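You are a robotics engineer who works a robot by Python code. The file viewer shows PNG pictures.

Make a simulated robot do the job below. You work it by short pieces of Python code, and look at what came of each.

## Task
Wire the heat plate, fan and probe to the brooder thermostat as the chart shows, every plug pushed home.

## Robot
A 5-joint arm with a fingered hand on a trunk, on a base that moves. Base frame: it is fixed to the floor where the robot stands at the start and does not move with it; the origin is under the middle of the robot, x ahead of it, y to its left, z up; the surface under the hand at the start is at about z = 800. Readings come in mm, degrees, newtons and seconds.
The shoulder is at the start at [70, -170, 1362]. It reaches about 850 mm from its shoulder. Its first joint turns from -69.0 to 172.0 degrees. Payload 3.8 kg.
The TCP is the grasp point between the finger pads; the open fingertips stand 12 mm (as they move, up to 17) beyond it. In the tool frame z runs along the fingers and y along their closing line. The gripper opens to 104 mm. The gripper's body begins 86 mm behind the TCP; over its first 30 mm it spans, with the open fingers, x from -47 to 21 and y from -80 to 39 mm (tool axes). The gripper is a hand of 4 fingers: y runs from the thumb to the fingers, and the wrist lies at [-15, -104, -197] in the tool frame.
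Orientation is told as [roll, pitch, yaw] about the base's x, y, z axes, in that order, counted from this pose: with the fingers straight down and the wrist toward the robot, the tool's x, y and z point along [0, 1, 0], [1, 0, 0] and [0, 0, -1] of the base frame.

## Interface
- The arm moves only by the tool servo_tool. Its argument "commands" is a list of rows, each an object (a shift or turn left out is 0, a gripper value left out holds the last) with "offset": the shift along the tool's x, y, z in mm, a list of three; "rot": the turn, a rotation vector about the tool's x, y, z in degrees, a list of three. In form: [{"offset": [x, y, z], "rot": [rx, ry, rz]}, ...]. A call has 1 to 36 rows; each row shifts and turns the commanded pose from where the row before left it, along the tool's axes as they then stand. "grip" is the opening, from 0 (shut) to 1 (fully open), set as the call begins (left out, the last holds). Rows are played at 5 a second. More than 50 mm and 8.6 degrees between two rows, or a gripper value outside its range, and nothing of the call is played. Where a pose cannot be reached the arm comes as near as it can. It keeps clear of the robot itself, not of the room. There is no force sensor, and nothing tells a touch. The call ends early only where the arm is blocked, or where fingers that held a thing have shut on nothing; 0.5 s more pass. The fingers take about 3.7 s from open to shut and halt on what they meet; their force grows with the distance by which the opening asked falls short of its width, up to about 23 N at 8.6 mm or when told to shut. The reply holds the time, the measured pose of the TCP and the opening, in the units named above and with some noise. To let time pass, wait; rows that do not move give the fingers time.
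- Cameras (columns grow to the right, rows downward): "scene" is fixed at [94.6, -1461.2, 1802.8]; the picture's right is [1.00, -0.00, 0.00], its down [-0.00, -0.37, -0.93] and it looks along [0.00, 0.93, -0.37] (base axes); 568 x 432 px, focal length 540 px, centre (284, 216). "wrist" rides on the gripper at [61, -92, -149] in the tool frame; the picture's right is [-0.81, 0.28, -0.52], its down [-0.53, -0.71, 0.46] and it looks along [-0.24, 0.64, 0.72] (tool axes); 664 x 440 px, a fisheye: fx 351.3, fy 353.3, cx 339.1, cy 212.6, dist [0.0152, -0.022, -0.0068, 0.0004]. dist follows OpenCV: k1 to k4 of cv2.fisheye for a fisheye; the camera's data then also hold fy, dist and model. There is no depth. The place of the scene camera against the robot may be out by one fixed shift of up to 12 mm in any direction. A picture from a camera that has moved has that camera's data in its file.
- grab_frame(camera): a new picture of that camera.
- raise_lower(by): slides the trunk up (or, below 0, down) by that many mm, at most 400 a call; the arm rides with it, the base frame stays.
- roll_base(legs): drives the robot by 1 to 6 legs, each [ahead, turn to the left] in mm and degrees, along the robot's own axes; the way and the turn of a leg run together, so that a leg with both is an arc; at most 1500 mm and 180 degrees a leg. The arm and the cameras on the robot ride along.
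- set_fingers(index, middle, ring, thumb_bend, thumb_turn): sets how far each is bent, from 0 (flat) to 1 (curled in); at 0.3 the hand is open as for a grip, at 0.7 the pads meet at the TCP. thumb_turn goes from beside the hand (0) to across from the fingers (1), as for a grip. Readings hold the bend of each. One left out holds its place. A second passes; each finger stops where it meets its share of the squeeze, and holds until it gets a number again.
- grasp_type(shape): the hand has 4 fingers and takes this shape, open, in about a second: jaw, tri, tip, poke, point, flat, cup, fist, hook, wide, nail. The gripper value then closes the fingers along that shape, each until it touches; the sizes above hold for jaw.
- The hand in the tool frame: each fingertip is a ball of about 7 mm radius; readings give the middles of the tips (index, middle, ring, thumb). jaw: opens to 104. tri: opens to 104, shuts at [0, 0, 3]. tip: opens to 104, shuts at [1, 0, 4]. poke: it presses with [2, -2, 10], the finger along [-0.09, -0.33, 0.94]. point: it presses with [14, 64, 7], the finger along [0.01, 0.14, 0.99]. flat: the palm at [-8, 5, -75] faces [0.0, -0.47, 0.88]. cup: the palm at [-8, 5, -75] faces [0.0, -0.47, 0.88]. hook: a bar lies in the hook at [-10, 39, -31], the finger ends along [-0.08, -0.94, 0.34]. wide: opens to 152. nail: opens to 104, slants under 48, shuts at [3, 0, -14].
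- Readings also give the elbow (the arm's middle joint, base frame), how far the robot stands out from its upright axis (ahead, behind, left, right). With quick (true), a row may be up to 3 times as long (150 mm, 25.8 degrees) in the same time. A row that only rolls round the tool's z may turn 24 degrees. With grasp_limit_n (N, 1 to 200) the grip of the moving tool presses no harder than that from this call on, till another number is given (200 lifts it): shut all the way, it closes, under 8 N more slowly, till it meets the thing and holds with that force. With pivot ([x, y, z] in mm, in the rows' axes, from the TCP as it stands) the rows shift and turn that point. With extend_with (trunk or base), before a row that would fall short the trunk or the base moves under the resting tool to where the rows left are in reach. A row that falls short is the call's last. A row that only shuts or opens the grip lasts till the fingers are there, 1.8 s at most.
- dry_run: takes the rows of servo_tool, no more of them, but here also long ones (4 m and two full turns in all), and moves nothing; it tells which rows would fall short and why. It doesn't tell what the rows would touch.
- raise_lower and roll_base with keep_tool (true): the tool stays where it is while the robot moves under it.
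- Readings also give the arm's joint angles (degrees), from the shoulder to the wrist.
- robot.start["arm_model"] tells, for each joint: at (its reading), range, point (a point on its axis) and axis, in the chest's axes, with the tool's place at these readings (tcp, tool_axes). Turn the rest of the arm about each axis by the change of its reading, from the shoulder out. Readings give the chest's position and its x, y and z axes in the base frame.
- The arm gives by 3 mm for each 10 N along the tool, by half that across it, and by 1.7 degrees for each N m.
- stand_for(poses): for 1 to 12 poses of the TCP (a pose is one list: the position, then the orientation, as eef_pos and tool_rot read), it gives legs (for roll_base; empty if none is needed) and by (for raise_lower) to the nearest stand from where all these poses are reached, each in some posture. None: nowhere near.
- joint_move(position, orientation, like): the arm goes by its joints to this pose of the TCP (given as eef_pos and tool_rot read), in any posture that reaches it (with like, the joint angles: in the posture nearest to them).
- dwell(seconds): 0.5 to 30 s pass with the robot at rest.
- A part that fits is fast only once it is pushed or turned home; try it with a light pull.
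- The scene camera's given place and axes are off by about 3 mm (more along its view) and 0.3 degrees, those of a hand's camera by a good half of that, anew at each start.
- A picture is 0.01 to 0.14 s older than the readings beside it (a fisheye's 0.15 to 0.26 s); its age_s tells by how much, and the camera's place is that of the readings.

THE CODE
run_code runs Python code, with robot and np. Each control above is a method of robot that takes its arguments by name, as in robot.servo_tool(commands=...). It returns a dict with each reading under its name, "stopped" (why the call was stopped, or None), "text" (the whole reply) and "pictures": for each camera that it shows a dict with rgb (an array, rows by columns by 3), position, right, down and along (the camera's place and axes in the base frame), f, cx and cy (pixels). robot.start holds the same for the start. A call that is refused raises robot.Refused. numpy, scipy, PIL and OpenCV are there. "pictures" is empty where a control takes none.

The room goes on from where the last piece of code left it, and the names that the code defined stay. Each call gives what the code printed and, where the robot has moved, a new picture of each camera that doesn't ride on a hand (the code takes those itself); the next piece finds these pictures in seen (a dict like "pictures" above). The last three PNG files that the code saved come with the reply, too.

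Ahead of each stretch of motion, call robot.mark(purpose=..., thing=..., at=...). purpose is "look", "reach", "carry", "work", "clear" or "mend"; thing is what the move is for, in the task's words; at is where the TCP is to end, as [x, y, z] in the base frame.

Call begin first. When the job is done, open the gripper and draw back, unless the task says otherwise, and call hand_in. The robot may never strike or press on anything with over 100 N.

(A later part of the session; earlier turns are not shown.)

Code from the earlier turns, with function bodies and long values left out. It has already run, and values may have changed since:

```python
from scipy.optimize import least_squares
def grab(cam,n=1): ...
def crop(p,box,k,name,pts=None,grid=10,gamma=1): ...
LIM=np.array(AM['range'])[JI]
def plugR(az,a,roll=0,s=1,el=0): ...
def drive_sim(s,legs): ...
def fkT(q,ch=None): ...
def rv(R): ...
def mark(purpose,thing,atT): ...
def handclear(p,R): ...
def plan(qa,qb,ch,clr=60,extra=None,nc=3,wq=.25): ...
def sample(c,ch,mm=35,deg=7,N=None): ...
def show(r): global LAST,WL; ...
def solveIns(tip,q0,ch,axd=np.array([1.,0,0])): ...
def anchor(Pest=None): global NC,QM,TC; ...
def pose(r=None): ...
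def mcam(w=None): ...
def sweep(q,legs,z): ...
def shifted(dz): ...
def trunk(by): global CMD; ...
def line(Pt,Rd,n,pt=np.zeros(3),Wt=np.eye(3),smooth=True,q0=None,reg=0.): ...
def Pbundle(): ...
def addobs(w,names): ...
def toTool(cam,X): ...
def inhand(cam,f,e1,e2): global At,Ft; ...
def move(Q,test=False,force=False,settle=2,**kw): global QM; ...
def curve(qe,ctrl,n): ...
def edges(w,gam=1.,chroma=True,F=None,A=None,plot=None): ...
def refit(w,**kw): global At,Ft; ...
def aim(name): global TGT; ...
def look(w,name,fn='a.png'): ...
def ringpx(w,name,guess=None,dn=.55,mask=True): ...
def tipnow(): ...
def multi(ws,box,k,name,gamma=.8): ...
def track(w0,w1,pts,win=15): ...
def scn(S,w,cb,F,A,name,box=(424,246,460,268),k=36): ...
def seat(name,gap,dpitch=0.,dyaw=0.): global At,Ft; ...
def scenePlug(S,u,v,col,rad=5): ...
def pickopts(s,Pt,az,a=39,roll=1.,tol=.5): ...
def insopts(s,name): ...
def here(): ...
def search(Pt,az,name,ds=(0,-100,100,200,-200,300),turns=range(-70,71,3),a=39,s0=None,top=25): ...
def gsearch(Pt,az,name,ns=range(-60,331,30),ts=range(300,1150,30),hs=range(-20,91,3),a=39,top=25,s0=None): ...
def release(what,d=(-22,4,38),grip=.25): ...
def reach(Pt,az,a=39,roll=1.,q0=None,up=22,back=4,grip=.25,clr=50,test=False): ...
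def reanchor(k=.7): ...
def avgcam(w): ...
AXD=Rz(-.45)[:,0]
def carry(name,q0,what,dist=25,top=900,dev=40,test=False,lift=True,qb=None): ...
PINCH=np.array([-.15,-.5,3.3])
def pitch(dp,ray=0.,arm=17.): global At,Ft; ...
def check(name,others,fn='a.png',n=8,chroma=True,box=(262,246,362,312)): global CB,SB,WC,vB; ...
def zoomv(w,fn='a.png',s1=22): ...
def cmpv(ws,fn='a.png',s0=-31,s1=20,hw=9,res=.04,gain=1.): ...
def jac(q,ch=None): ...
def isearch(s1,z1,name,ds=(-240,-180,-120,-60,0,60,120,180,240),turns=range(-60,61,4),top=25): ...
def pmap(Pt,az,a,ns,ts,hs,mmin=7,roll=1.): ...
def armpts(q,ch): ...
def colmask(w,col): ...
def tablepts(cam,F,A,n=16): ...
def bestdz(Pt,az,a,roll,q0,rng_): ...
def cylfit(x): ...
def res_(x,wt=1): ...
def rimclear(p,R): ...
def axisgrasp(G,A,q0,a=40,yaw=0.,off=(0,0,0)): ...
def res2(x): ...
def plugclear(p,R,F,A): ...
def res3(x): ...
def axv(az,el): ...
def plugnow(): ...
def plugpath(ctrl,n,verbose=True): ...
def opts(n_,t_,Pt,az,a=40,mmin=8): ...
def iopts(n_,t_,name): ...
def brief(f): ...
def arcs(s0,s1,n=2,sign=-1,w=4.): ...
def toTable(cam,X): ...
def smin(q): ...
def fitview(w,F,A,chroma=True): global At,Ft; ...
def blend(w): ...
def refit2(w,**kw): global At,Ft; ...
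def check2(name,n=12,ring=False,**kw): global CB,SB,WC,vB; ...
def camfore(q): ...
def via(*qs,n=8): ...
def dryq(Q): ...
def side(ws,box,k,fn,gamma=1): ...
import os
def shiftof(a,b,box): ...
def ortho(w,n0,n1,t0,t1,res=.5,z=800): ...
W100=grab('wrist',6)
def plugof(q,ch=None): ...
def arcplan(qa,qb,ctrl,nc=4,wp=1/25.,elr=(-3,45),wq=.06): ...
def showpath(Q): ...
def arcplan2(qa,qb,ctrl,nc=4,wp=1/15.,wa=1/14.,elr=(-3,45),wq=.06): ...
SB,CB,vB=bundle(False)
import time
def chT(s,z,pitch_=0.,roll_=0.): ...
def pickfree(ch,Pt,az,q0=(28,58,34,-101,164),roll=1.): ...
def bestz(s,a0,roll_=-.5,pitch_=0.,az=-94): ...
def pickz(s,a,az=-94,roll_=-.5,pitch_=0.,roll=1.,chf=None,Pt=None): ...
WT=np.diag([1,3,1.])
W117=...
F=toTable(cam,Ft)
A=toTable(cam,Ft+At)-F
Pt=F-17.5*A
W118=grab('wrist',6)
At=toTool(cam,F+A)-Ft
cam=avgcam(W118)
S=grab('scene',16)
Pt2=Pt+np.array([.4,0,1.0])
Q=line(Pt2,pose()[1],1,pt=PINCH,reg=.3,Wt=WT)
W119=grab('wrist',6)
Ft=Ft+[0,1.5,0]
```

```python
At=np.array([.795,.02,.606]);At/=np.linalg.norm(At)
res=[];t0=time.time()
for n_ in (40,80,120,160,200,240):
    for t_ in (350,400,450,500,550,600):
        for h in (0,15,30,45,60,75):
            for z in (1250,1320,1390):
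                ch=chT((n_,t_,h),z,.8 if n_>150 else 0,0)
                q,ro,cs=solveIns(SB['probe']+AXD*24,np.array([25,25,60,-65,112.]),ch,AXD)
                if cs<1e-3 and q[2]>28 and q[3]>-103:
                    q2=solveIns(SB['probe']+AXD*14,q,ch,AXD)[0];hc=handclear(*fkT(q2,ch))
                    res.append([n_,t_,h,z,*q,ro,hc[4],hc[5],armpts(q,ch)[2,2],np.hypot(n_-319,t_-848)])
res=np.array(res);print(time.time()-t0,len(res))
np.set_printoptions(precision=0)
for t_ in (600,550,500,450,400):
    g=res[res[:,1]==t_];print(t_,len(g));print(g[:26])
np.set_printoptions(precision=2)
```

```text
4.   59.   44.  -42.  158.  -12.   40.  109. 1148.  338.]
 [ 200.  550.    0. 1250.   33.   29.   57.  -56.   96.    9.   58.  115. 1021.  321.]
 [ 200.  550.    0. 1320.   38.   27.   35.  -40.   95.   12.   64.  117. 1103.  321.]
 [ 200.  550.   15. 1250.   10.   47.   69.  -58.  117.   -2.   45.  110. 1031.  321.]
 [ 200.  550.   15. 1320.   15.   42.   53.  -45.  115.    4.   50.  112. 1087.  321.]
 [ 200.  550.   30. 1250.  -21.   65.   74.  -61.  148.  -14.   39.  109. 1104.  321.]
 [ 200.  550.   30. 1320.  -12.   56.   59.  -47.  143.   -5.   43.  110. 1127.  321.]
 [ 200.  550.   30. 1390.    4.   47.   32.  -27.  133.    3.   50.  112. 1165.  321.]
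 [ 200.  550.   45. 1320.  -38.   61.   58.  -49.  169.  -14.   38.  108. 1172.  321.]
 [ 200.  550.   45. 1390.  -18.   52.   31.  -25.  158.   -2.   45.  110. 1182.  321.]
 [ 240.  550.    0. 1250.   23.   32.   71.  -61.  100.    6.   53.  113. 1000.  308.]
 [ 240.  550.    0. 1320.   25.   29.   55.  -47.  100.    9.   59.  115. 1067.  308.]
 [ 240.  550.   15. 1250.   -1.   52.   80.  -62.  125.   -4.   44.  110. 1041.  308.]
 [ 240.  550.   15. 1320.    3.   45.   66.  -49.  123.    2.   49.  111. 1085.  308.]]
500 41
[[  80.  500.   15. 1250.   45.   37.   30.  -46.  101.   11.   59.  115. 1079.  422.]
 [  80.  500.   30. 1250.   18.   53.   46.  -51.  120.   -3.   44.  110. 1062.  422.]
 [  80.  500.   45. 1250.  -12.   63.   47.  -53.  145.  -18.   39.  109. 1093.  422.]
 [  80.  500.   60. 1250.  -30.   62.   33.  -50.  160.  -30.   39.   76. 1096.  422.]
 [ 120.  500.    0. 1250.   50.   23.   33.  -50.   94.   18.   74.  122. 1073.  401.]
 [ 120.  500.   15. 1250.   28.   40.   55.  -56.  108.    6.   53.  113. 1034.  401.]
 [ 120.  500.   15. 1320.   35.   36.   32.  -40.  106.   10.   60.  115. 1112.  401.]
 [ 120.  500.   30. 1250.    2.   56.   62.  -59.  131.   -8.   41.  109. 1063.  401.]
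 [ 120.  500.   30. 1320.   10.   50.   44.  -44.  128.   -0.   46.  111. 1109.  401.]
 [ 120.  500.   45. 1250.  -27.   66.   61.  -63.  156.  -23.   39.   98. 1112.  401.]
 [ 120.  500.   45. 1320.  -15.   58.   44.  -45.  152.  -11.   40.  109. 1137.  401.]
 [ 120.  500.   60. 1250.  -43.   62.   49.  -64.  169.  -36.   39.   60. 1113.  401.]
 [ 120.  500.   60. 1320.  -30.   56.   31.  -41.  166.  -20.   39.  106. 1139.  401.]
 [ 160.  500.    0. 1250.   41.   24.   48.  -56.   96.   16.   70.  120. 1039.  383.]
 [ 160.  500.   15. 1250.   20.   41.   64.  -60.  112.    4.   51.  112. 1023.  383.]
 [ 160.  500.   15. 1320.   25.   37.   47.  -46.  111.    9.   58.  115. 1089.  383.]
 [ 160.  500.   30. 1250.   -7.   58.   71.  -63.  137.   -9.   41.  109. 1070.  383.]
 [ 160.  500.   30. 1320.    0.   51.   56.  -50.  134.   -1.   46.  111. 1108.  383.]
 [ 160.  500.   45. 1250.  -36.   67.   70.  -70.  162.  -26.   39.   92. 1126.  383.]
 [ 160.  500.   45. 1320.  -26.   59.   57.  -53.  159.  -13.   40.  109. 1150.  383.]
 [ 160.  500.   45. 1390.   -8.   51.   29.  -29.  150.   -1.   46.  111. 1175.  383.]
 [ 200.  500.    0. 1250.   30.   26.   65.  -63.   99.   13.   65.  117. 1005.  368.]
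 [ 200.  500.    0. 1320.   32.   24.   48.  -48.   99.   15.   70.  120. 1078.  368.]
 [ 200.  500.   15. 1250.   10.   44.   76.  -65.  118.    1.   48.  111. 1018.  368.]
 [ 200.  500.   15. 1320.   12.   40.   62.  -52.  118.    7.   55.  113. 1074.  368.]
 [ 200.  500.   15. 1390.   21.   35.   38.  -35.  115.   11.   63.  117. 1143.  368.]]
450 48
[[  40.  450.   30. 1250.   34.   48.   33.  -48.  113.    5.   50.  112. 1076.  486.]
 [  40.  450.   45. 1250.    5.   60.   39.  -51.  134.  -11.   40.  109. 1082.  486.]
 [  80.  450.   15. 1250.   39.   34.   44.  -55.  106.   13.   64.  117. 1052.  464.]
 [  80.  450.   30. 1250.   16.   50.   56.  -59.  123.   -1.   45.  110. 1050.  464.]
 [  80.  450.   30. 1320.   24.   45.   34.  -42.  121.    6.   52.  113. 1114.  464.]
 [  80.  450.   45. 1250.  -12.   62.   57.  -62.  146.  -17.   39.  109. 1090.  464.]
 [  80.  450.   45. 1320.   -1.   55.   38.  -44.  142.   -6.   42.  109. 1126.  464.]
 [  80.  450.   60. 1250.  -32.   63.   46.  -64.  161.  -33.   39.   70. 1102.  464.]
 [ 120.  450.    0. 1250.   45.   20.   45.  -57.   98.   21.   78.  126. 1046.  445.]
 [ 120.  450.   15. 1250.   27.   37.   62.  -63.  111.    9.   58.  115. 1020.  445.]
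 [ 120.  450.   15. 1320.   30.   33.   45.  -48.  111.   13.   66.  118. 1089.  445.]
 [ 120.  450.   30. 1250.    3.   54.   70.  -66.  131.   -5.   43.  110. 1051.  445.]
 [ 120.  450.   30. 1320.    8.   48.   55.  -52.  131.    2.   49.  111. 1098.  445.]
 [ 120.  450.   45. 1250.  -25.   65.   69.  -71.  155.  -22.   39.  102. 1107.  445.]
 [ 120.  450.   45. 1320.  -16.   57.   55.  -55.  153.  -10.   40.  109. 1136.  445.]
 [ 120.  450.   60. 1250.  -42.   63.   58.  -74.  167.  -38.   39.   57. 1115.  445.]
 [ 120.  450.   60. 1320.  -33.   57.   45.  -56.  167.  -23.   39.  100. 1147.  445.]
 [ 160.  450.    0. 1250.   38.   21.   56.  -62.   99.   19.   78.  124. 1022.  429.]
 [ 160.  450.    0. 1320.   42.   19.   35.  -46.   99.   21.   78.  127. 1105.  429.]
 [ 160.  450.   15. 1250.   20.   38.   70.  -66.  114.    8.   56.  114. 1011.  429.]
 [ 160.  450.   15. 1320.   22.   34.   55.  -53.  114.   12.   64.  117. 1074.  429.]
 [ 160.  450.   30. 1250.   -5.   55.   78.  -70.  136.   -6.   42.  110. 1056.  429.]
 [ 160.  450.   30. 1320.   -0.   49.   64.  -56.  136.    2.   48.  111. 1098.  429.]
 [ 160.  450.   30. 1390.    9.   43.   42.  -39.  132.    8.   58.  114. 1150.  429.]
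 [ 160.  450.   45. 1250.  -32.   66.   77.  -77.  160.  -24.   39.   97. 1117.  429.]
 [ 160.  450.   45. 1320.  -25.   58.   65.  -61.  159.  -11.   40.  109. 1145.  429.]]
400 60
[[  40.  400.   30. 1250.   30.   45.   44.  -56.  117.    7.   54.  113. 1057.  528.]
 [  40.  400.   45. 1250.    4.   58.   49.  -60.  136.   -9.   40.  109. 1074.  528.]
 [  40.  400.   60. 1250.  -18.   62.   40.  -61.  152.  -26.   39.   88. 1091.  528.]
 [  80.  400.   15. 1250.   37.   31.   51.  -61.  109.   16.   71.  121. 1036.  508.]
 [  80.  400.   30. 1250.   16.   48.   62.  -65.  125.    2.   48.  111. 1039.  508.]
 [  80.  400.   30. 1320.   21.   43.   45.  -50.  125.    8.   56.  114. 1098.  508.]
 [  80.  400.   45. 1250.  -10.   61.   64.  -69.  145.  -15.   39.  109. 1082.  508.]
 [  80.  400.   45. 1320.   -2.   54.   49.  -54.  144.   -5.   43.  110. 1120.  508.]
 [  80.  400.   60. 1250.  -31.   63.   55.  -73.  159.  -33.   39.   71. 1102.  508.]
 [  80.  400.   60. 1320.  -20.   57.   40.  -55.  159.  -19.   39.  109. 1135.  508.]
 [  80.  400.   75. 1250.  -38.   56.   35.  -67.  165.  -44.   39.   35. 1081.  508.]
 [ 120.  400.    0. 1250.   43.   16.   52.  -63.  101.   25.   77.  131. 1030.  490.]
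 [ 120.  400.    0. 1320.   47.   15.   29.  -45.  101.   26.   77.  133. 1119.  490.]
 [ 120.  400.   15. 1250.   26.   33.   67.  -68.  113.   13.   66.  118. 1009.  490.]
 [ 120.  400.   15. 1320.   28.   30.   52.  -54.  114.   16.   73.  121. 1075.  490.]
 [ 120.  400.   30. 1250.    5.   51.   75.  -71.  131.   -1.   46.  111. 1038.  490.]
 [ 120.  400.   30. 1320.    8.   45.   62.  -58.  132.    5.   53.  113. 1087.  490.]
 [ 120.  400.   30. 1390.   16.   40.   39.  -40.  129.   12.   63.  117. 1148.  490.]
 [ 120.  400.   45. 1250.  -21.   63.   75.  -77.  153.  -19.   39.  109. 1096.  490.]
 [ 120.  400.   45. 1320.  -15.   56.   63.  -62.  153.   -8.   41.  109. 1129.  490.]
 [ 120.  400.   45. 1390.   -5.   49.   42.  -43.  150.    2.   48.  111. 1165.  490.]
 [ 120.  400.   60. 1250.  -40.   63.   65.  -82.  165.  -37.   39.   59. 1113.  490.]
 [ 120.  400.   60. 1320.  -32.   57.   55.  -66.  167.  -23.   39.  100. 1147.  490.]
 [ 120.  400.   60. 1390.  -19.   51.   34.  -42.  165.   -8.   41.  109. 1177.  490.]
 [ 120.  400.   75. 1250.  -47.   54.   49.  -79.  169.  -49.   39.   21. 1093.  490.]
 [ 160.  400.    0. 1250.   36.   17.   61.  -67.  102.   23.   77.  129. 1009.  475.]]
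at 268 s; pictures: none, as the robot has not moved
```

```python
res=[];t0=time.time()
for n_ in (120,160,200,240,280,320):
    for t_ in (520,560,600,640,680,720):
        for h in (-20,-10,0,10,20,30,40):
            for z in (1230,1280,1330):
                ch=chT((n_,t_,h),z,.8,0)
                q,ro,cs=solveIns(SB['probe']+AXD*24,np.array([25,35,50,-55,112.]),ch,AXD)
                if cs<1e-3 and q[2]>33 and q[3]>-103 and ro>-6 and q[4]<155:
                    q2=solveIns(SB['probe']+AXD*14,q,ch,AXD)[0];hc=handclear(*fkT(q2,ch))
                    res.append([n_,t_,h,z,*q,ro,hc[4],hc[5],armpts(q,ch)[2,2]])
res=np.array(res);print(time.time()-t0,len(res))
out=[]
for key in sorted(set(map(tuple,res[:,:3]))):
    g=res[(res[:,:3]==key).all(1)]
    if key[1]<560 and key[0]>200: continue
    best=None
    for sg in ((-1,-1),(-1,1),(1,-1)):
        for a1 in (-90,60,100):
            f=lambda x:np.r_[(drive_sim(here(),x.reshape(2,2))-key)*[1,1,5]*3,np.sqrt(np.hypot(x[::2],4*x[1::2])+1)]
    out.append((key,g[-1]))
np.set_printoptions(precision=0)
for k,g in out:
    if k[1]>=600 or k[2]>=20: print(g)
np.set_printoptions(precision=2)
```

```text
6.632652282714844 212
[ 120.  520.   20. 1280.   29.   43.   39.  -45.  110.    5.   51.  112. 1080.]
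[ 120.  520.   30. 1280.   11.   52.   47.  -48.  125.   -3.   44.  110. 1084.]
[ 120.  560.   20. 1230.   28.   48.   44.  -49.  107.   -1.   45.  110. 1045.]
[ 120.  560.   30. 1280.   16.   53.   35.  -39.  121.   -4.   43.  110. 1095.]
[ 160.  520.   20. 1330.   20.   42.   43.  -42.  116.    5.   52.  113. 1105.]
[ 160.  520.   30. 1330.    2.   51.   49.  -44.  133.   -1.   46.  111. 1118.]
[ 160.  560.   20. 1280.   17.   47.   49.  -46.  116.   -1.   46.  111. 1071.]
[ 160.  560.   30. 1330.    7.   51.   37.  -35.  129.   -2.   45.  110. 1125.]
[ 160.  600.   10. 1230.   35.   41.   43.  -47.   98.    1.   47.  111. 1040.]
[ 160.  600.   20. 1280.   22.   48.   37.  -38.  111.   -2.   45.  110. 1086.]
[ 200.  520.   20. 1330.    6.   45.   59.  -48.  125.    3.   50.  112. 1096.]
[ 200.  520.   30. 1330.  -11.   54.   62.  -50.  143.   -3.   45.  110. 1128.]
[ 200.  560.   20. 1330.    9.   46.   50.  -42.  122.    1.   48.  111. 1105.]
[ 200.  560.   30. 1330.   -9.   55.   54.  -43.  141.   -4.   44.  110. 1132.]
[ 200.  600.    0. 1280.   40.   31.   35.  -40.   91.    7.   55.  114. 1081.]
[ 200.  600.   10. 1280.   24.   42.   49.  -44.  105.    1.   47.  111. 1063.]
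[ 200.  600.   20. 1330.   14.   47.   38.  -33.  118.   -1.   46.  111. 1116.]
[ 200.  600.   30. 1330.   -5.   55.   42.  -34.  137.   -5.   43.  110. 1133.]
[ 200.  640.    0. 1230.   42.   34.   38.  -43.   88.    3.   49.  112. 1046.]
[ 200.  640.   10. 1280.   31.   43.   35.  -35.   99.   -1.   46.  111. 1083.]
[ 200.  680.   10. 1230.   32.   47.   37.  -36.   96.   -6.   42.  109. 1051.]
[ 240.  560.   20. 1330.   -4.   50.   63.  -46.  131.   -0.   47.  111. 1110.]
[ 240.  560.   30. 1330.  -23.   58.   65.  -47.  152.   -5.   44.  110. 1153.]
[ 240.  600.  -20. 1230.   52.   13.   35.  -49.   79.   15.   69.  119. 1055.]
[ 240.  600.  -10. 1280.   41.   23.   41.  -45.   86.   10.   60.  115. 1065.]
[ 240.  600.    0. 1330.   32.   31.   39.  -36.   96.    7.   55.  113. 1101.]
[ 240.  600.   10. 1330.   16.   41.   49.  -39.  110.    2.   49.  111. 1095.]
[ 240.  600.   20. 1330.   -1.   51.   54.  -40.  129.   -2.   45.  110. 1116.]
[ 240.  600.   30. 1330.  -21.   58.   56.  -40.  150.   -6.   43.  110. 1153.]
[ 240.  640.  -10. 1230.   43.   26.   44.  -48.   83.    6.   52.  113. 1031.]
[ 240.  640.    0. 1280.   31.   35.   44.  -40.   93.    2.   48.  111. 1062.]
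[ 240.  640.   10. 1330.   23.   42.   35.  -30.  105.    0.   47.  111. 1112.]
[ 240.  640.   20. 1330.    4.   51.   42.  -31.  124.   -4.   44.  110. 1121.]
[ 240.  680.    0. 1230.   33.   39.   46.  -42.   90.   -3.   44.  110. 1030.]
[ 240.  680.   10. 1280.   21.   47.   40.  -33.  104.   -5.   43.  110. 1078.]
[ 280.  560.   20. 1330.  -15.   53.   73.  -49.  141.   -1.   47.  111. 1128.]
[ 280.  600.  -20. 1280.   41.   14.   45.  -47.   80.   13.   65.  117. 1057.]
[ 280.  600.  -10. 1330.   32.   23.   44.  -40.   89.    9.   58.  115. 1087.]
[ 280.  600.    0. 1330.   19.   34.   55.  -42.  101.    5.   52.  112. 1076.]
[ 280.  600.   10. 1330.    4.   45.   62.  -43.  118.    1.   47.  111. 1093.]
[ 280.  600.   20. 1330.  -14.   55.   65.  -43.  140.   -2.   45.  110. 1132.]
[ 280.  640.  -20. 1230.   44.   17.   47.  -51.   77.    8.   57.  114. 1024.]
[ 280.  640.  -10. 1280.   33.   27.   49.  -44.   86.    4.   51.  112. 1048.]
[ 280.  640.    0. 1330.   24.   35.   45.  -35.   98.    2.   49.  111. 1092.]
[ 280.  640.   10. 1330.    8.   46.   52.  -36.  115.   -1.   46.  111. 1101.]
[ 280.  640.   20. 1330.  -11.   55.   56.  -36.  136.   -4.   44.  110. 1133.]
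[ 280.  680.  -10. 1280.   40.   29.   35.  -34.   82.    2.   48.  111. 1076.]
[ 280.  680.    0. 1280.   24.   40.   49.  -38.   96.   -3.   44.  110. 1057.]
[ 280.  680.   10. 1330.   15.   46.   38.  -27.  109.   -3.   44.  110. 1113.]
[ 280.  680.   20. 1330.   -4.   54.   42.  -26.  130.   -5.   43.  110. 1132.]
[ 280.  720.  -10. 1230.   43.   32.   36.  -36.   78.   -3.   44.  110. 1045.]
[ 320.  560.   20. 1330.  -27.   58.   81.  -50.  152.    0.   48.  111. 1156.]
[ 320.  600.  -20. 1330.   33.   16.   48.  -42.   81.   11.   62.  116. 1078.]
[ 320.  600.  -10. 1330.   22.   26.   59.  -44.   92.    7.   55.  113. 1061.]
[ 320.  600.    0. 1330.    9.   37.   67.  -45.  107.    3.   50.  112. 1070.]
[ 320.  600.   10. 1330.   -7.   48.   71.  -45.  127.    0.   47.  111. 1104.]
[ 320.  600.   20. 1330.  -26.   59.   74.  -44.  151.   -2.   46.  111. 1160.]
[ 320.  640.  -20. 1330.   40.   18.   34.  -33.   78.    8.   57.  114. 1105.]
[ 320.  640.  -10. 1330.   26.   28.   50.  -38.   89.    4.   51.  112. 1077.]
[ 320.  640.    0. 1330.   12.   39.   58.  -39.  105.    0.   47.  111. 1080.]
[ 320.  640.   10. 1330.   -4.   49.   63.  -39.  124.   -2.   45.  110. 1109.]
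[ 320.  640.   20. 1330.  -24.   59.   65.  -37.  149.   -3.   45.  110. 1159.]
[ 320.  680.  -20. 1280.   41.   21.   39.  -37.   76.    4.   50.  112. 1065.]
[ 320.  680.  -10. 1330.   33.   29.   35.  -28.   85.    1.   48.  111. 1102.]
[ 320.  680.    0. 1330.   18.   40.   47.  -31.  101.   -2.   45.  110. 1093.]
[ 320.  680.   10. 1330.    1.   50.   52.  -31.  120.   -4.   44.  110. 1113.]
[ 320.  680.   20. 1330.  -19.   58.   54.  -29.  144.   -5.   44.  110. 1152.]
[ 320.  720.  -20. 1230.   45.   24.   40.  -39.   72.   -1.   45.  111. 1035.]
[ 320.  720.  -10. 1280.   34.   33.   39.  -31.   83.   -4.   44.  110. 1065.]
[ 320.  720.   10. 1330.    9.   49.   36.  -21.  113.   -6.   43.  110. 1119.]
at 268 s; pictures: none, as the robot has not moved
```

```python
def dpath(s,legs,k=8):
    n,t,h=s;o=[(n,t,h)]
    for d,a in legs:
        for i in range(k):
            da=a/k;ch_=d/k*np.sinc(np.radians(da)/2/np.pi);n+=ch_*np.cos(np.radians(h+da/2));t+=ch_*np.sin(np.radians(h+da/2));h+=da;o.append((n,t,h))
    return np.array(o)
def relpt(Sx,x,y):
    h=np.radians(Sx[:,2]);return np.c_[Sx[:,0]+x*np.cos(h)-y*np.sin(h),Sx[:,1]+x*np.sin(h)+y*np.cos(h)]
s0=here();SEN=np.array([815,512.])
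def optdrive(goal,nl,x0,rmin=560):
    def f(x):
        L=x[2:].reshape(nl,2);Sx=dpath(s0,L);H=relpt(Sx,x[0],x[1])
        col=np.max([relpt(Sx,a,b)[:,0] for a in(-50,-165) for b in(-130,130)],0)
        return np.r_[(Sx[-1]-goal)*[1,1,3]*2,np.sqrt(np.hypot(L[:,0],4*L[:,1])+1),np.sqrt(np.linalg.norm(np.diff(H,axis=0),axis=1).sum()*.5+np.linalg.norm(H[0]-[678,137])*.5+np.linalg.norm(H[-1]-[800,47])*.5),
          np.maximum(0,H[:,0]-730),np.maximum(0,470-H[:,0]),np.maximum(0,np.linalg.norm(H-SEN,axis=1)-470),np.maximum(0,col-395)*2,max(0,rmin-np.hypot(x[0],x[1]))*2]
    r=least_squares(f,np.r_[200,-530,np.ravel(x0)]);L=r.x[2:].reshape(nl,2);return r.cost,r.x[:2],L,dpath(s0,L,3),relpt(dpath(s0,L,3),*r.x[:2])
np.set_printoptions(precision=0)
for goal in [(130,540,28),(165,560,25),(200,590,20),(245,620,10),(285,640,-10),(310,670,-12)]:
    best=min([optdrive(np.array(goal,float),len(x0),x0) for x0 in ([[-200,60],[-150,-45]],[[-200,50],[-80,-50],[150,-10]],[[-100,50],[-150,5],[-50,-40]])],key=lambda r:r[0])
    print(goal,round(best[0]),best[1],best[2].round().tolist());print(np.c_[best[3],best[4]].T)
np.set_printoptions(precision=2)
```

```text
(130, 540, 28) 749 [ 160. -536.] [[-180.0, 53.0], [-260.0, 18.0], [52.0, -53.0]]
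[[319. 263. 215. 180. 145. 118. 100. 106. 116. 130.]
 [849. 830. 794. 746. 666. 584. 499. 516. 530. 540.]
 [ 10.  28.  45.  63.  69.  75.  81.  63.  46.  28.]
 [570. 654. 709. 731. 703. 678. 655. 657. 612. 524.]
 [348. 429. 531. 646. 625. 601. 574. 419. 271. 143.]]
(165, 560, 25) 783 [ 153. -539.] [[-199.0, 59.0], [-258.0, 9.0], [107.0, -53.0]]
[[319. 257. 206. 173. 144. 121. 101. 113. 135. 165.]
 [849. 826. 784. 727. 646. 563. 480. 513. 541. 560.]
 [ 10.  30.  50.  69.  72.  75.  78.  61.  43.  25.]
 [563. 658. 716. 730. 704. 680. 659. 657. 614. 532.]
 [345. 435. 552. 681. 629. 575. 519. 381. 249. 138.]]
(200, 590, 20) 806 [ 173. -532.] [[-220.0, 64.0], [-248.0, -12.0], [173.0, -42.0]]
[[319. 251. 197. 164. 139. 108.  72. 105. 148. 200.]
 [849. 823. 774. 709. 630. 553. 479. 526. 564. 590.]
 [ 10.  31.  53.  74.  70.  66.  62.  48.  34.  20.]
 [582. 676. 725. 723. 698. 665. 624. 618. 591. 545.]
 [355. 459. 590. 730. 613. 498. 386. 301. 221. 150.]]
(245, 620, 10) 826 [ 197. -524.] [[-248.0, 62.0], [-218.0, -29.0], [248.0, -33.0]]
[[319. 242. 180. 141. 114.  75.  27.  92. 165. 245.]
 [849. 820. 766. 693. 626. 565. 511. 561. 598. 620.]
 [ 10.  31.  52.  72.  63.  53.  43.  32.  21.  10.]
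 [604. 679. 713. 701. 670. 612. 529. 538. 538. 530.]
 [367. 471. 594. 722. 560. 406. 264. 223. 180. 138.]]
(285, 640, -10) 826 [ 329. -453.] [[-289.0, 49.0], [-128.0, -36.0], [298.0, -32.0]]
[[319. 228. 149.  88.  62.  30.  -8.  87. 186. 285.]
 [849. 819. 765. 691. 657. 629. 608. 638. 648. 640.]
 [ 10.  26.  43.  59.  47.  35.  22.  12.   1. -10.]
 [722. 724. 698. 646. 618. 558. 470. 501. 522. 531.]
 [460. 559. 654. 738. 586. 443. 316. 261. 200. 137.]]
(310, 670, -12) 772 [ 331. -477.] [[-279.0, 42.0], [-95.0, -34.0], [306.0, -30.0]]
[[319. 230. 151.  85.  63.  37.   8. 107. 209. 310.]
 [849. 822. 774. 709. 686. 668. 655. 678. 683. 671.]
 [ 10.  24.  38.  52.  40.  29.  18.   8.  -2. -12.]
 [728. 727. 705. 665. 625. 559. 470. 501. 523. 534.]
 [436. 520. 600. 673. 538. 413. 303. 251. 194. 135.]]
at 268 s; pictures: none, as the robot has not moved
```

```python
goal=np.array([135,530,26.])
for z in (1250,1280,1310):
    for pt_ in (0,.8):
        for d in (-22,26):
            q,ro,cs=solveIns(SB['probe']+AXD*d,np.array([15,50,45,-45,120.]),chT(goal,z,pt_,0),AXD);print(z,pt_,d,q.round(1),round(ro,1),round(cs,3),smin(q),handclear(*fkT(q,chT(goal,z,pt_,0))).round(0))
best=optdrive(goal,3,[[-180,53],[-260,18],[52,-53]],rmin=570);print(best[1],best[2]);print(np.c_[best[3],best[4]].T.round(0))
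ZC=1280;ch=shifted(ZC-TC[0][2])
qi=solveIns(SB['probe']-AXD*22,np.array([15,50,45,-45,120.]),chT(goal,ZC,.8,0),AXD)[0]
for zt in (980,1030,1080):
    def f(q):
        x=plugof(q,ch);return np.r_[x[:3]-np.r_[best[4][0],zt],(q-(QM+qi)/2)*.2,max(0,5-x[4]),np.maximum(0,12-np.minimum(q-LIM[:,0],LIM[:,1]-q))*3]
    r=least_squares(f,(QM+qi)/2);print(zt,r.x.round(1),plugof(r.x,ch).round(0),armpts(r.x,ch)[2:4].round(0).tolist(),smin(r.x))
```

```text
1250 0 -22 [-10.1  59.7  74.8 -61.8 138.2] -9.9 0.0 1.23 [ 15.  49.  11.  52.  76. 133.  53.]
1250 0 26 [  6.   54.5  60.6 -55.3 125.8] -6.4 0.0 1.26 [-4. 25. 19. 35. 31. 98. 54.]
1250 0.8 -22 [ -5.7  57.5  71.7 -60.9 134.1] -8.4 0.0 1.28 [ 15.  48.  10.  53.  77. 136.  54.]
1250 0.8 26 [ 10.6  52.6  56.1 -53.9 122.2] -4.5 0.0 1.22 [-4. 25. 18. 34. 32. 98. 54.]
1280 0 -22 [ -7.4  56.3  69.2 -56.3 137. ] -6.4 0.0 1.31 [ 15.  47.   9.  54.  77. 137.  55.]
1280 0 26 [  8.8  51.8  53.7 -49.6 124.9] -3.4 0.0 1.21 [-4. 25. 18. 34. 33. 98. 54.]
1280 0.8 -22 [ -3.1  54.3  65.8 -55.4 133.1] -5.1 0.0 1.34 [ 15.  46.   8.  54.  78. 137.  55.]
1280 0.8 26 [ 13.7  50.1  48.4 -47.8 121.2] -1.6 0.0 1.11 [-4. 25. 17. 34. 35. 99. 55.]
1310 0 -22 [ -4.3  53.1  62.6 -50.4 135.4] -3.2 0.0 1.36 [ 15.  45.   7.  55.  79. 138.  56.]
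1310 0 26 [ 12.7  49.1  44.8 -42.8 123.1] -0.5 0.0 1.05 [-4. 25. 17. 34. 36. 99. 55.]
1310 0.8 -22 [  0.   51.3  58.7 -49.4 131.7] -2.0 0.0 1.33 [ 15.  45.   7.  55.  79. 139.  56.]
1310 0.8 26 [ 18.5  47.6  38.  -40.2 119.1] 1.3 0.0 0.87 [ -4.  25.  16.  34.  38. 100.  55.]
[ 188.05 -537.91] [[-222.35   59.59]
 [-254.16    9.48]
 [  80.84  -52.93]]
[[319. 250. 193. 156. 129. 106.  87.  96. 113. 135.]
 [849. 824. 776. 713. 633. 551. 468. 494. 515. 530.]
 [ 10.  30.  50.  70.  73.  76.  79.  61.  44.  26.]
 [598. 681. 725. 726. 698. 673. 651. 659. 621. 541.]
 [352. 451. 572. 702. 653. 603. 551. 402. 257. 130.]]
980 [ -55.9   80.5  131.7 -116.5  161.7] [619. 350. 951. -16. -13.] [[429.0, 357.0, 1225.0], [554.0, 545.0, 1051.0]] 0.87
1030 [ -55.4   84.5  133.3 -123.4  161.5] [629. 346. 987. -17. -11.] [[449.0, 357.0, 1238.0], [562.0, 552.0, 1063.0]] 0.95
1080 [ -54.    88.   134.1 -130.4  161.2] [ 640.  342. 1026.  -19.   -7.] [[467.0, 359.0, 1251.0], [574.0, 556.0, 1075.0]] 1.05
at 268 s; pictures: none, as the robot has not moved
```

```python
CH0=(np.array([0,0,0.]),np.eye(3))
def optall(goal,ZC,x0,q0,nmax=760,zmin=1000,dmax=520):
    nl=len(x0);qi=solveIns(SB['probe']-AXD*22,np.array([5,50,60,-50,125.]),chT(goal,ZC,.8,0),AXD)[0];Ri=fkT(qi,CH0)[1];R0=fkT(QM,CH0)[1]
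    def hs_(x):
        L=x[5:].reshape(nl,2);Sx=dpath(s0,L);pl=plugof(x[:5],CH0);return L,Sx,pl,np.c_[relpt(Sx,pl[0]-14,pl[1]),np.full(len(Sx),ZC+pl[2])]
    def f(x):
        L,Sx,pl,H=hs_(x);q=x[:5];R=fkT(q,CH0)[1]
        col=np.max([relpt(Sx,a,b)[:,0] for a in(-50,-165) for b in(-130,130)],0)
        return np.r_[(Sx[-1]-goal)*[1,1,3]*2,np.sqrt(np.hypot(L[:,0],4*L[:,1])+1),np.sqrt(np.linalg.norm(np.diff(H,axis=0),axis=1).sum()*.5+np.linalg.norm(H[0]-[678,137,900])*.5+np.linalg.norm(H[-1]-[800,47,845])*.5+3*np.linalg.norm(rv(R@R0.T))+3*np.linalg.norm(rv(R@Ri.T))),
          np.maximum(0,H[:,0]-nmax),np.maximum(0,450-H[:,0]),np.maximum(0,np.linalg.norm(H-[815,512,845],axis=1)-dmax),np.maximum(0,col-395)*2,max(0,zmin-H[0,2])*2,max(0,-12-pl[4])*3,np.maximum(0,16-np.minimum(q-LIM[:,0],LIM[:,1]-q))*5]
    r=least_squares(f,np.r_[q0,np.ravel(x0)]);L,Sx,pl,H=hs_(r.x)
    print(goal,ZC,round(r.cost),'q',r.x[:5].round(),'rel',pl.round(),L.round().tolist(),'qi',qi.round());print(np.c_[Sx,H][::2].T.round());return r.x[:5],L,qi
np.set_printoptions(precision=0)
SOL={}
for goal,ZC in [((135,530,26),1290),((100,470,33),1300),((85,420,42),1330),((200,590,15),1290)]:
    SOL[goal]=optall(np.array(goal,float),ZC,[[-220,55],[-250,5],[80,-45]],[-20,65,105,-85,145])
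SOL[1]=optall(np.array((300,660,-10.)),1290,[[-280,42],[-95,-34],[306,-30]],[-10,55,105,-85,135])
np.set_printoptions(precision=2)
```

```text
[135. 530.  26.] 1290 1151 q [ -39.   84.  128. -100.  156.] rel [ 368. -533. -291.  -11.   -3.] [[-541.0, 75.0], [-113.0, -35.0], [254.0, -24.0]] qi [ -2.  53.  64. -53. 133.]
[[319. 192.  86.  12. -21. -26. -35. -47. -64. -21.  27.  79. 135.]
 [849. 804. 721. 608. 478. 450. 423. 398. 375. 422. 463. 500. 530.]
 [ 10.  29.  47.  66.  85.  76.  68.  59.  50.  44.  38.  32.  26.]
 [760. 759. 718. 643. 541. 576. 593. 592. 572. 604. 634. 661. 686.]
 [386. 507. 622. 717. 783. 667. 547. 425. 305. 285. 261. 235. 206.]
 [999. 999. 999. 999. 999. 999. 999. 999. 999. 999. 999. 999. 999.]]
[100. 470.  33.] 1300 1140 q [ -39.   82.  128. -100.  156.] rel [ 361. -531. -301.  -12.   -4.] [[-532.0, 80.0], [-146.0, -31.0], [191.0, -27.0]] qi [ -3.  53.  62. -57. 138.]
[[319. 195.  94.  28.   6.   4.  -3. -15. -31.  -5.  26.  61. 100.]
 [849. 803. 718. 603. 472. 436. 400. 366. 333. 373. 409. 442. 470.]
 [ 10.  30.  50.  70.  90.  83.  75.  68.  60.  53.  46.  40.  33.]
 [753. 761. 723. 644. 534. 574. 599. 608. 602. 628. 650. 667. 679.]
 [386. 518. 645. 751. 823. 714. 600. 483. 366. 332. 295. 255. 214.]
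 [999. 999. 999. 999. 999. 999. 999. 999. 999. 999. 999. 999. 999.]]
[ 85. 420.  42.] 1330 1068 q [-39.  76. 128. -99. 156.] rel [ 337. -523. -331.  -15.   -5.] [[-406.0, 77.0], [-207.0, -2.0], [68.0, -43.0]] qi [-10.  53.  59. -57. 148.]
[[319. 224. 145.  92.  70.  67.  63.  59.  55.  58.  64.  73.  85.]
 [849. 815. 752. 666. 567. 516. 464. 412. 361. 377. 393. 408. 420.]
 [ 10.  29.  48.  68.  87.  86.  86.  85.  85.  74.  63.  53.  42.]
 [728. 761. 751. 698. 609. 609. 608. 607. 605. 649. 676. 685. 675.]
 [390. 516. 646. 766. 861. 805. 748. 692. 635. 545. 448. 348. 248.]
 [999. 999. 999. 999. 999. 999. 999. 999. 999. 999. 999. 999. 999.]]
[200. 590.  15.] 1290 1117 q [ -38.   84.  128. -100.  156.] rel [ 368. -533. -291.  -11.   -3.] [[-488.0, 66.0], [-98.0, -37.0], [307.0, -23.0]] qi [  1.  50.  67. -50. 124.]
[[319. 203. 103.  27. -20. -28. -40. -55. -73. -10.  57. 127. 200.]
 [849. 811. 742. 647. 535. 512. 490. 471. 454. 498. 536. 567. 590.]
 [ 10.  26.  43.  59.  76.  66.  57.  48.  38.  32.  27.  21.  15.]
 [761. 758. 725. 666. 584. 602. 600. 578. 536. 575. 612. 647. 679.]
 [386. 491. 591. 679. 745. 621. 496. 373. 255. 239. 218. 194. 166.]
 [999. 999. 999. 999. 999. 999. 999. 999. 999. 999. 999. 999. 999.]]
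[300. 660. -10.] 1290 1006 q [-37.  82. 129. -99. 156.] rel [ 372. -528. -291.  -12.   -2.] [[-335.0, 40.0], [-69.0, -36.0], [326.0, -23.0]] qi [ 19.  33.  64. -44.  92.]
[[319. 238. 162.  94.  34.  22.   8.  -7. -24.  56. 138. 219. 300.]
 [849. 827. 792. 744. 685. 673. 663. 655. 649. 665. 672. 670. 661.]
 [ 10.  20.  30.  40.  50.  41.  32.  23.  14.   8.   2.  -4. -10.]
 [763. 755. 736. 707. 668. 638. 590. 527. 450. 484. 515. 542. 565.]
 [392. 453. 513. 568. 618. 507. 403. 307. 222. 192. 157. 120.  81.]
 [999. 999. 999. 999. 999. 999. 999. 999. 999. 999. 999. 999. 999.]]
at 268 s; pictures: none, as the robot has not moved
```

```python
np.set_printoptions(precision=0)
for goal,ZC in [((310,665,-15),1270),((315,660,-22),1270),((310,685,-8),1270),((315,640,-30),1260)]:
    g=np.array(goal,float)
    SOL[goal]=optall(g,ZC,[[-280,35],[-60,-34],[306,-25]],[-25,70,125,-90,145],nmax=785,zmin=1000)
    q,ro,cs=solveIns(SB['probe']+AXD*26,SOL[goal][2],chT(g,ZC,.8,0),AXD);print('   pushed',q,round(ro,1),smin(q),handclear(*fkT(q,chT(g,ZC,.8,0))))
np.set_printoptions(precision=2)
```

```text
[310. 665. -15.] 1270 1046 q [-25.  73. 129. -99. 156.] rel [ 403. -510. -271.  -16.    8.] [[-305.0, 34.0], [-66.0, -36.0], [320.0, -22.0]] qi [ 23.  29.  66. -47.  86.]
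[[319. 245. 175. 110.  51.  39.  24.   9.  -7.  73. 153. 232. 310.]
 [849. 830. 800. 761. 712. 701. 693. 687. 683. 690. 690. 682. 666.]
 [ 10.  19.  27.  36.  44.  35.  26.  17.   8.   3.  -3.  -9. -14.]
 [791. 777. 754. 723. 686. 650. 598. 531. 450. 484. 515. 542. 565.]
 [415. 471. 524. 574. 618. 509. 407. 314. 233. 198. 161. 120.  78.]
 [999. 999. 999. 999. 999. 999. 999. 999. 999. 999. 999. 999. 999.]]
   pushed [ 35.  25.  50. -43.  81.] 2.6 1.37 [ -4.  25.  16.  34.  40. 100.  55.]
[315. 660. -22.] 1270 1469 q [ -13.   63.  132. -100.  114.] rel [ 422. -467. -274.    2.  -12.] [[-322.0, 30.0], [-34.0, -34.0], [323.0, -25.0]] qi [ 30.  21.  62. -48.  78.]
[[319. 241. 166.  95.  30.  23.  15.   7.  -1.  79. 160. 239. 316.]
 [849. 830. 801. 762. 715. 710. 706. 704. 702. 706. 700. 686. 662.]
 [ 10.  17.  25.  32.  40.  31.  23.  14.   6.  -1.  -7. -14. -20.]
 [802. 769. 731. 688. 641. 613. 570. 516. 450. 480. 506. 526. 541.]
 [460. 506. 548. 584. 615. 521. 432. 350. 278. 234. 187. 137.  85.]
 [996. 996. 996. 996. 996. 996. 996. 996. 996. 996. 996. 996. 996.]]
   pushed [ 42.  17.  43. -42.  75.] 6.3 1.12 [ -4.  25.  15.  35.  46. 102.  56.]
[310. 685.  -8.] 1270 938 q [-31.  81. 121. -99. 156.] rel [ 387. -573. -270.  -18.    4.] [[-313.0, 34.0], [-59.0, -35.0], [318.0, -17.0]] qi [ 16.  38.  67. -44.  95.]
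[[ 319.  243.  171.  104.   45.   33.   21.    7.   -7.   72.  151.  231.  310.]
 [ 849.  830.  799.  758.  708.  699.  691.  686.  682.  692.  696.  694.  686.]
 [  10.   19.   27.   36.   44.   35.   27.   18.    9.    5.    1.   -4.   -8.]
 [ 786.  779.  764.  741.  711.  670.  612.  539.  453.  493.  530.  565.  598.]
 [ 349.  405.  459.  510.  557.  448.  347.  256.  177.  153.  127.   97.   65.]
 [1000. 1000. 1000. 1000. 1000. 1000. 1000. 1000. 1000. 1000. 1000. 1000. 1000.]]
   pushed [ 28.  34.  52. -40.  88.] -2.1 1.41 [-4. 25. 18. 34. 34. 99. 55.]
[315. 640. -30.] 1260 2637 q [  -3.   49.  135. -100.   94.] rel [ 451. -395. -267.   14.  -13.] [[-375.0, 25.0], [23.0, -33.0], [331.0, -30.0]] qi [ 36.  11.  58. -52.  71.]
[[319. 228. 140.  55. -24. -19. -14.  -9.  -3.  80. 161. 241. 317.]
 [849. 828. 796. 756. 707. 710. 712. 713. 714. 712. 699. 676. 643.]
 [ 10.  16.  22.  29.  35.  27.  19.  10.   2.  -5. -12. -20. -27.]
 [818. 758. 695. 628. 560. 549. 526. 493. 449. 480. 503. 517. 524.]
 [535. 570. 598. 619. 633. 554. 477. 404. 336. 279. 219. 156.  91.]
 [993. 993. 993. 993. 993. 993. 993. 993. 993. 993. 993. 993. 993.]]
   pushed [ 49.   8.  35. -44.  71.] 12.1 0.83 [ -4.  26.  13.  36.  57. 106.  57.]
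at 268 s; pictures: none, as the robot has not moved
```

```python
np.set_printoptions(precision=0)
goal=np.array([308,668,-11.])
qT,LG,qi=optall(goal,1275,[[-280,35],[-60,-34],[306,-25]],[-25,70,125,-90,145],nmax=780,zmin=990)
np.set_printoptions(precision=2)
mark('carry','white lead plug to the probe',SB['probe']-AXD*54)
trunk(90)
W120=grab('wrist',2);W120=grab('wrist',6);edges(W120,chroma=False)
cmpv([W119,W120],'b.png',s0=-33,s1=18)
print(LAST['fingertips'])
```

```text
[308. 668. -11.] 1275 962 q [-28.  75. 127. -99. 156.] rel [ 388. -531. -285.  -17.    5.] [[-313.0, 36.0], [-69.0, -36.0], [322.0, -21.0]] qi [ 19.  34.  67. -46.  91.]
[[319. 243. 172. 106.  48.  35.  20.   5. -12.  68. 148. 228. 308.]
 [849. 829. 798. 756. 703. 692. 683. 676. 671. 682. 685. 680. 669.]
 [ 10.  19.  28.  37.  46.  37.  28.  19.  10.   5.  -0.  -6. -11.]
 [780. 771. 753. 726. 691. 655. 602. 533. 450. 485. 518. 547. 573.]
 [391. 450. 506. 559. 608. 496. 392. 297. 214. 184. 150. 114.  75.]
 [990. 990. 990. 990. 990. 990. 990. 990. 990. 990. 990. 990. 990.]]
t 269.4 stop None tcpT [677.75 138.81 898.53] (read [ 2.05  0.26 -0.23] ) w 9.1 q [ 28.   54.6  32.7 -97.2 162.3] chestT [ 301.8   846.14 1274.4 ] trunk 215.0 hT 10.02
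vc 0.58 r 6.99 rear top-front top -0.26 | s0 -0.88 slope -0.4 angle 26.7 model 18.8 apex 0.00 rms 0.33
[[1.0, 12.6, 4.3], [-8.0, -2.9, -56.4], [-24.8, -5.7, -62.4], [-0.3, -12.3, 3.0]]
at 270 s; pictures: scene, b.png
```

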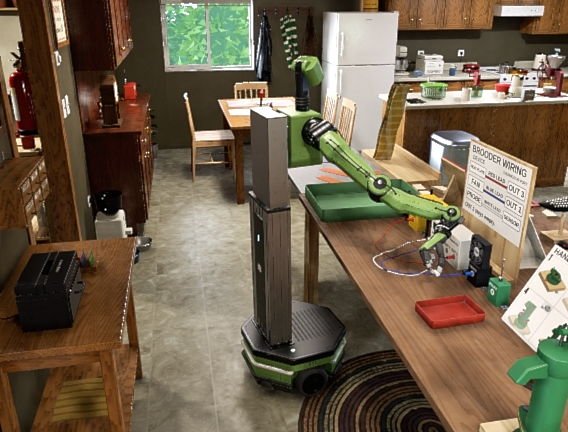

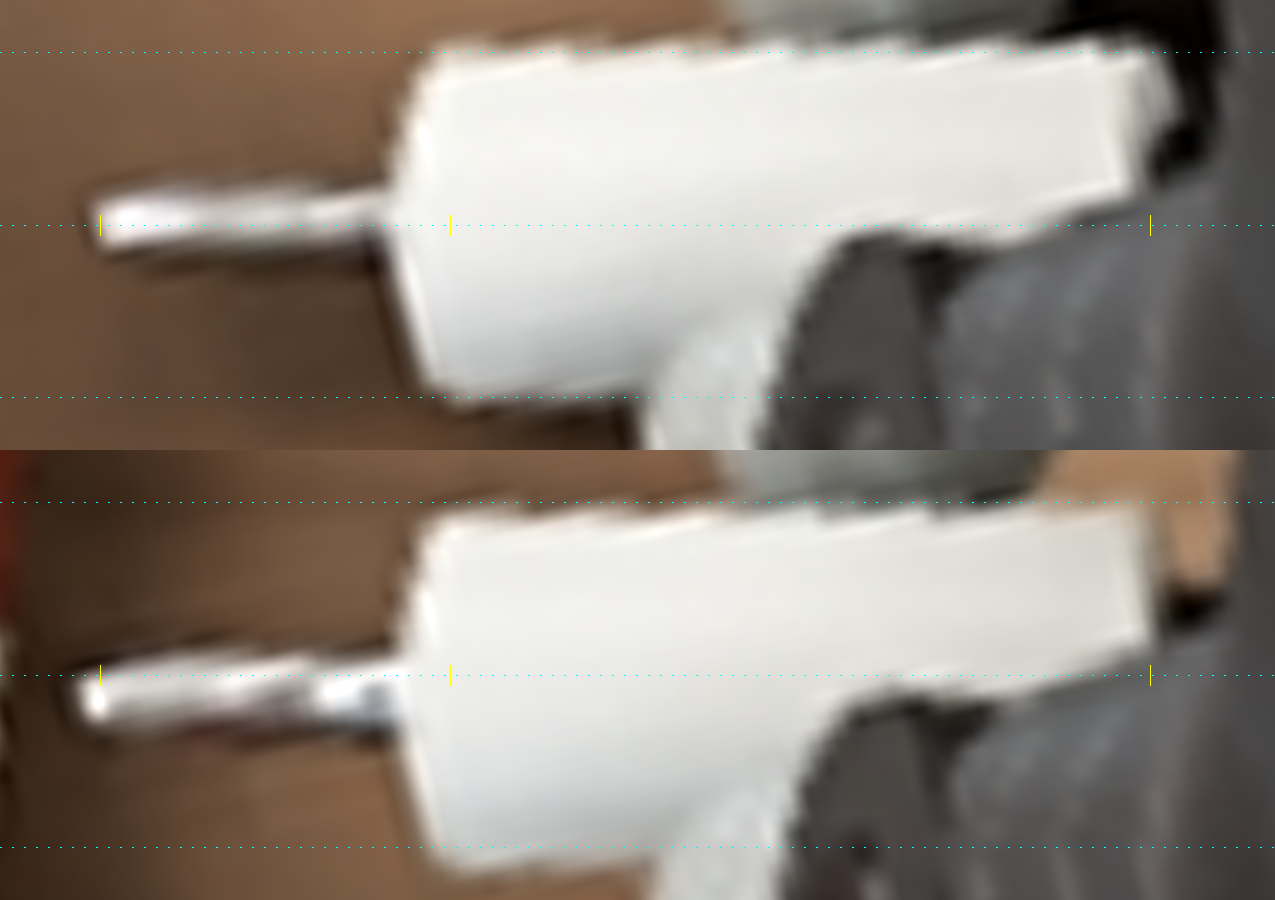

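```python
refit(W120,chroma=False)
c=plan(np.array(QM),qT,TC,clr=60)
for mm,deg in [(26,5.2),(24,4.8),(22,4.4)]:
    Q2=list(sample(c,TC,mm=mm,deg=deg));print(len(Q2),dryq(Q2[:36]))
Q2=list(sample(c,TC,mm=24,deg=4.8))
showpath(Q2)
print(sweep(qT,LG,TC[0][2]).T)
print(armpts(qT,TC))
```

```text
vc 0.58 r 6.99 rear top-front top -0.26 | s0 -0.88 slope -0.4 angle 26.7 model 18.8 apex 0.00 rms 0.33
19 ('ok', array([ 5.07,  6.96, -6.82]))
21 ('ok', array([ 5.07,  6.96, -6.82]))
22 ('ok', array([ 5.07,  6.96, -6.82]))
[683. 138. 894. -91.  -0.] [ 27.  54.  35. -98. 162.] clear 65.0 elbow [ 564.  439. 1114.] step 5.0 1.5 1.31
[691. 143. 895. -88.   1.] [ 24.  54.  40. -99. 162.] clear 68.0 elbow [ 557.  439. 1107.] step 9.0 3.1 1.35
[702. 151. 898. -84.   2.] [  20.   54.   46. -101.  161.] clear 75.0 elbow [ 545.  437. 1099.] step 14.0 4.6 1.41
[712. 160. 901. -79.   3.] [  16.   54.   53. -102.  160.] clear 77.0 elbow [ 534.  436. 1093.] step 14.0 4.6 1.47
[720. 170. 905. -75.   4.] [  13.   54.   59. -103.  160.] clear 78.0 elbow [ 522.  433. 1088.] step 14.0 4.6 1.54
[728. 181. 909. -70.   4.] [   9.   54.   65. -104.  159.] clear 83.0 elbow [ 511.  430. 1086.] step 14.0 4.6 1.59
[735. 192. 914. -66.   5.] [   6.   55.   71. -104.  159.] clear 86.0 elbow [ 500.  426. 1085.] step 14.0 4.6 1.62
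[742. 204. 919. -61.   6.] [   3.   55.   76. -104.  158.] clear 89.0 elbow [ 490.  422. 1085.] step 14.0 4.6 1.64
[747. 217. 924. -57.   6.] [  -0.   56.   82. -104.  158.] clear 93.0 elbow [ 480.  418. 1087.] step 15.0 4.6 1.64
[752. 230. 930. -52.   7.] [  -3.   57.   87. -104.  157.] clear 93.0 elbow [ 471.  413. 1091.] step 15.0 4.6 1.61
[757. 244. 935. -48.   7.] [  -6.   58.   91. -104.  157.] clear 90.0 elbow [ 462.  408. 1095.] step 15.0 4.6 1.56
[761. 258. 941. -43.   7.] [  -9.   60.   96. -104.  157.] clear 89.0 elbow [ 455.  403. 1101.] step 16.0 4.6 1.5
[764. 273. 948. -38.   7.] [ -12.   61.  101. -103.  157.] clear 87.0 elbow [ 449.  398. 1108.] step 16.0 4.6 1.43
[768. 288. 954. -34.   7.] [ -15.   63.  105. -103.  156.] clear 84.0 elbow [ 444.  392. 1116.] step 17.0 4.6 1.34
[771. 304. 961. -29.   7.] [ -17.   64.  109. -102.  156.] clear 83.0 elbow [ 440.  387. 1125.] step 17.0 4.6 1.24
[773. 321. 967. -25.   7.] [ -20.   66.  113. -102.  156.] clear 84.0 elbow [ 438.  382. 1135.] step 18.0 4.6 1.14
[775. 337. 974. -20.   7.] [ -22.   68.  116. -101.  156.] clear 85.0 elbow [ 437.  377. 1146.] step 18.0 4.6 1.04
[777. 355. 981. -15.   6.] [ -24.   70.  120. -100.  156.] clear 87.0 elbow [ 437.  372. 1158.] step 18.0 4.6 0.93
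[779. 372. 987. -11.   6.] [ -26.   73.  123. -100.  156.] clear 90.0 elbow [ 439.  368. 1171.] step 19.0 4.6 0.82
[780. 384. 992.  -8.   5.] [-28.  74. 125. -99. 156.] clear 92.0 elbow [ 442.  366. 1180.] step 13.0 3.1 0.74
[781. 390. 994.  -6.   5.] [-28.  75. 127. -99. 156.] clear 94.0 elbow [ 443.  365. 1184.] step 6.0 1.5 0.71
[[773. 767. 759. 749. 736. 722. 705. 686. 671. 650. 626. 597. 565. 529. 489. 446. 464. 482. 498. 514. 530. 544. 557. 570.]
 [421. 450. 478. 506. 533. 559. 583. 606. 550. 495. 442. 391. 343. 297. 254. 215. 200. 185. 169. 152. 134. 116.  97.  77.]
 [999. 999. 999. 999. 999. 999. 999. 999. 999. 999. 999. 999. 999. 999. 999. 999. 999. 999. 999. 999. 999. 999. 999. 999.]
 [ 97. 101. 107. 116. 126. 132. 143. 161. 181. 185. 185. 185. 185. 185. 185. 185. 185. 185. 185. 180. 169. 161. 156. 153.]]
[[ 388.05  758.48 1275.34]
 [ 400.09  690.33 1275.32]
 [ 443.09  364.79 1184.24]
 [ 649.8   543.39 1103.26]
 [ 674.42  499.83 1080.29]]
at 270 s; pictures: scene
```

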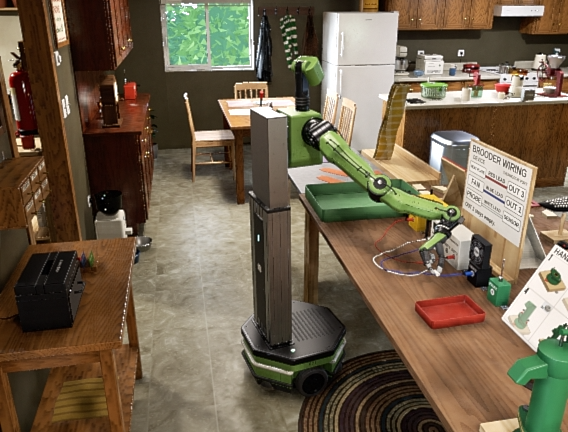

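```python
Q2=list(sample(c,TC,mm=26,deg=5.2))
move(Q2,grip=0,grasp_limit_n=13.5,settle=0)
W121=grab('wrist',2);W121=grab('wrist',6);edges(W121,chroma=False)
cmpv([W120,W121],'b.png',s0=-33,s1=18)
S=grab('scene',8);crop(S,(350,160,520,330),6,'c.png',grid=10,gamma=.8)
crop(S,(60,190,360,432),4,'a.png',grid=10,gamma=.7)
```

```text
offset model [ 8.65 -6.27 -3.14 -0.02  0.2  -0.13] rest [ 1.24  0.27 -0.33  0.03  0.17  0.34]
t 273.9 stop None tcpT [774.66 389.82 998.86] (read [ 0.79 -0.51  0.64] ) w 8.1 q [-29.7  76.1 126.6 -99.  157.5] chestT [ 301.37  846.53 1274.4 ] trunk 215.0 hT 10.02
  tilt [ 0.79 -0.01] tips [1.0, 12.6, 4.3] [-0.3, -12.3, 3.0] []
  minus want: cam [-2.15 -1.59 -0.29] eef [-1.36 -2.1   0.36] fk [-2.05 -1.64 -0.46] rot [-0.41 -0.13 -0.01] dq [-1.25  1.    0.08  0.05  1.49]
vc -0.35 r 7.12 rear top-front top 0.45 | s0 0.50 slope 1.0 angle 10.3 model 18.8 apex -0.48 rms 0.14
at 274 s; pictures: scene, b.png, c.png, a.png
```

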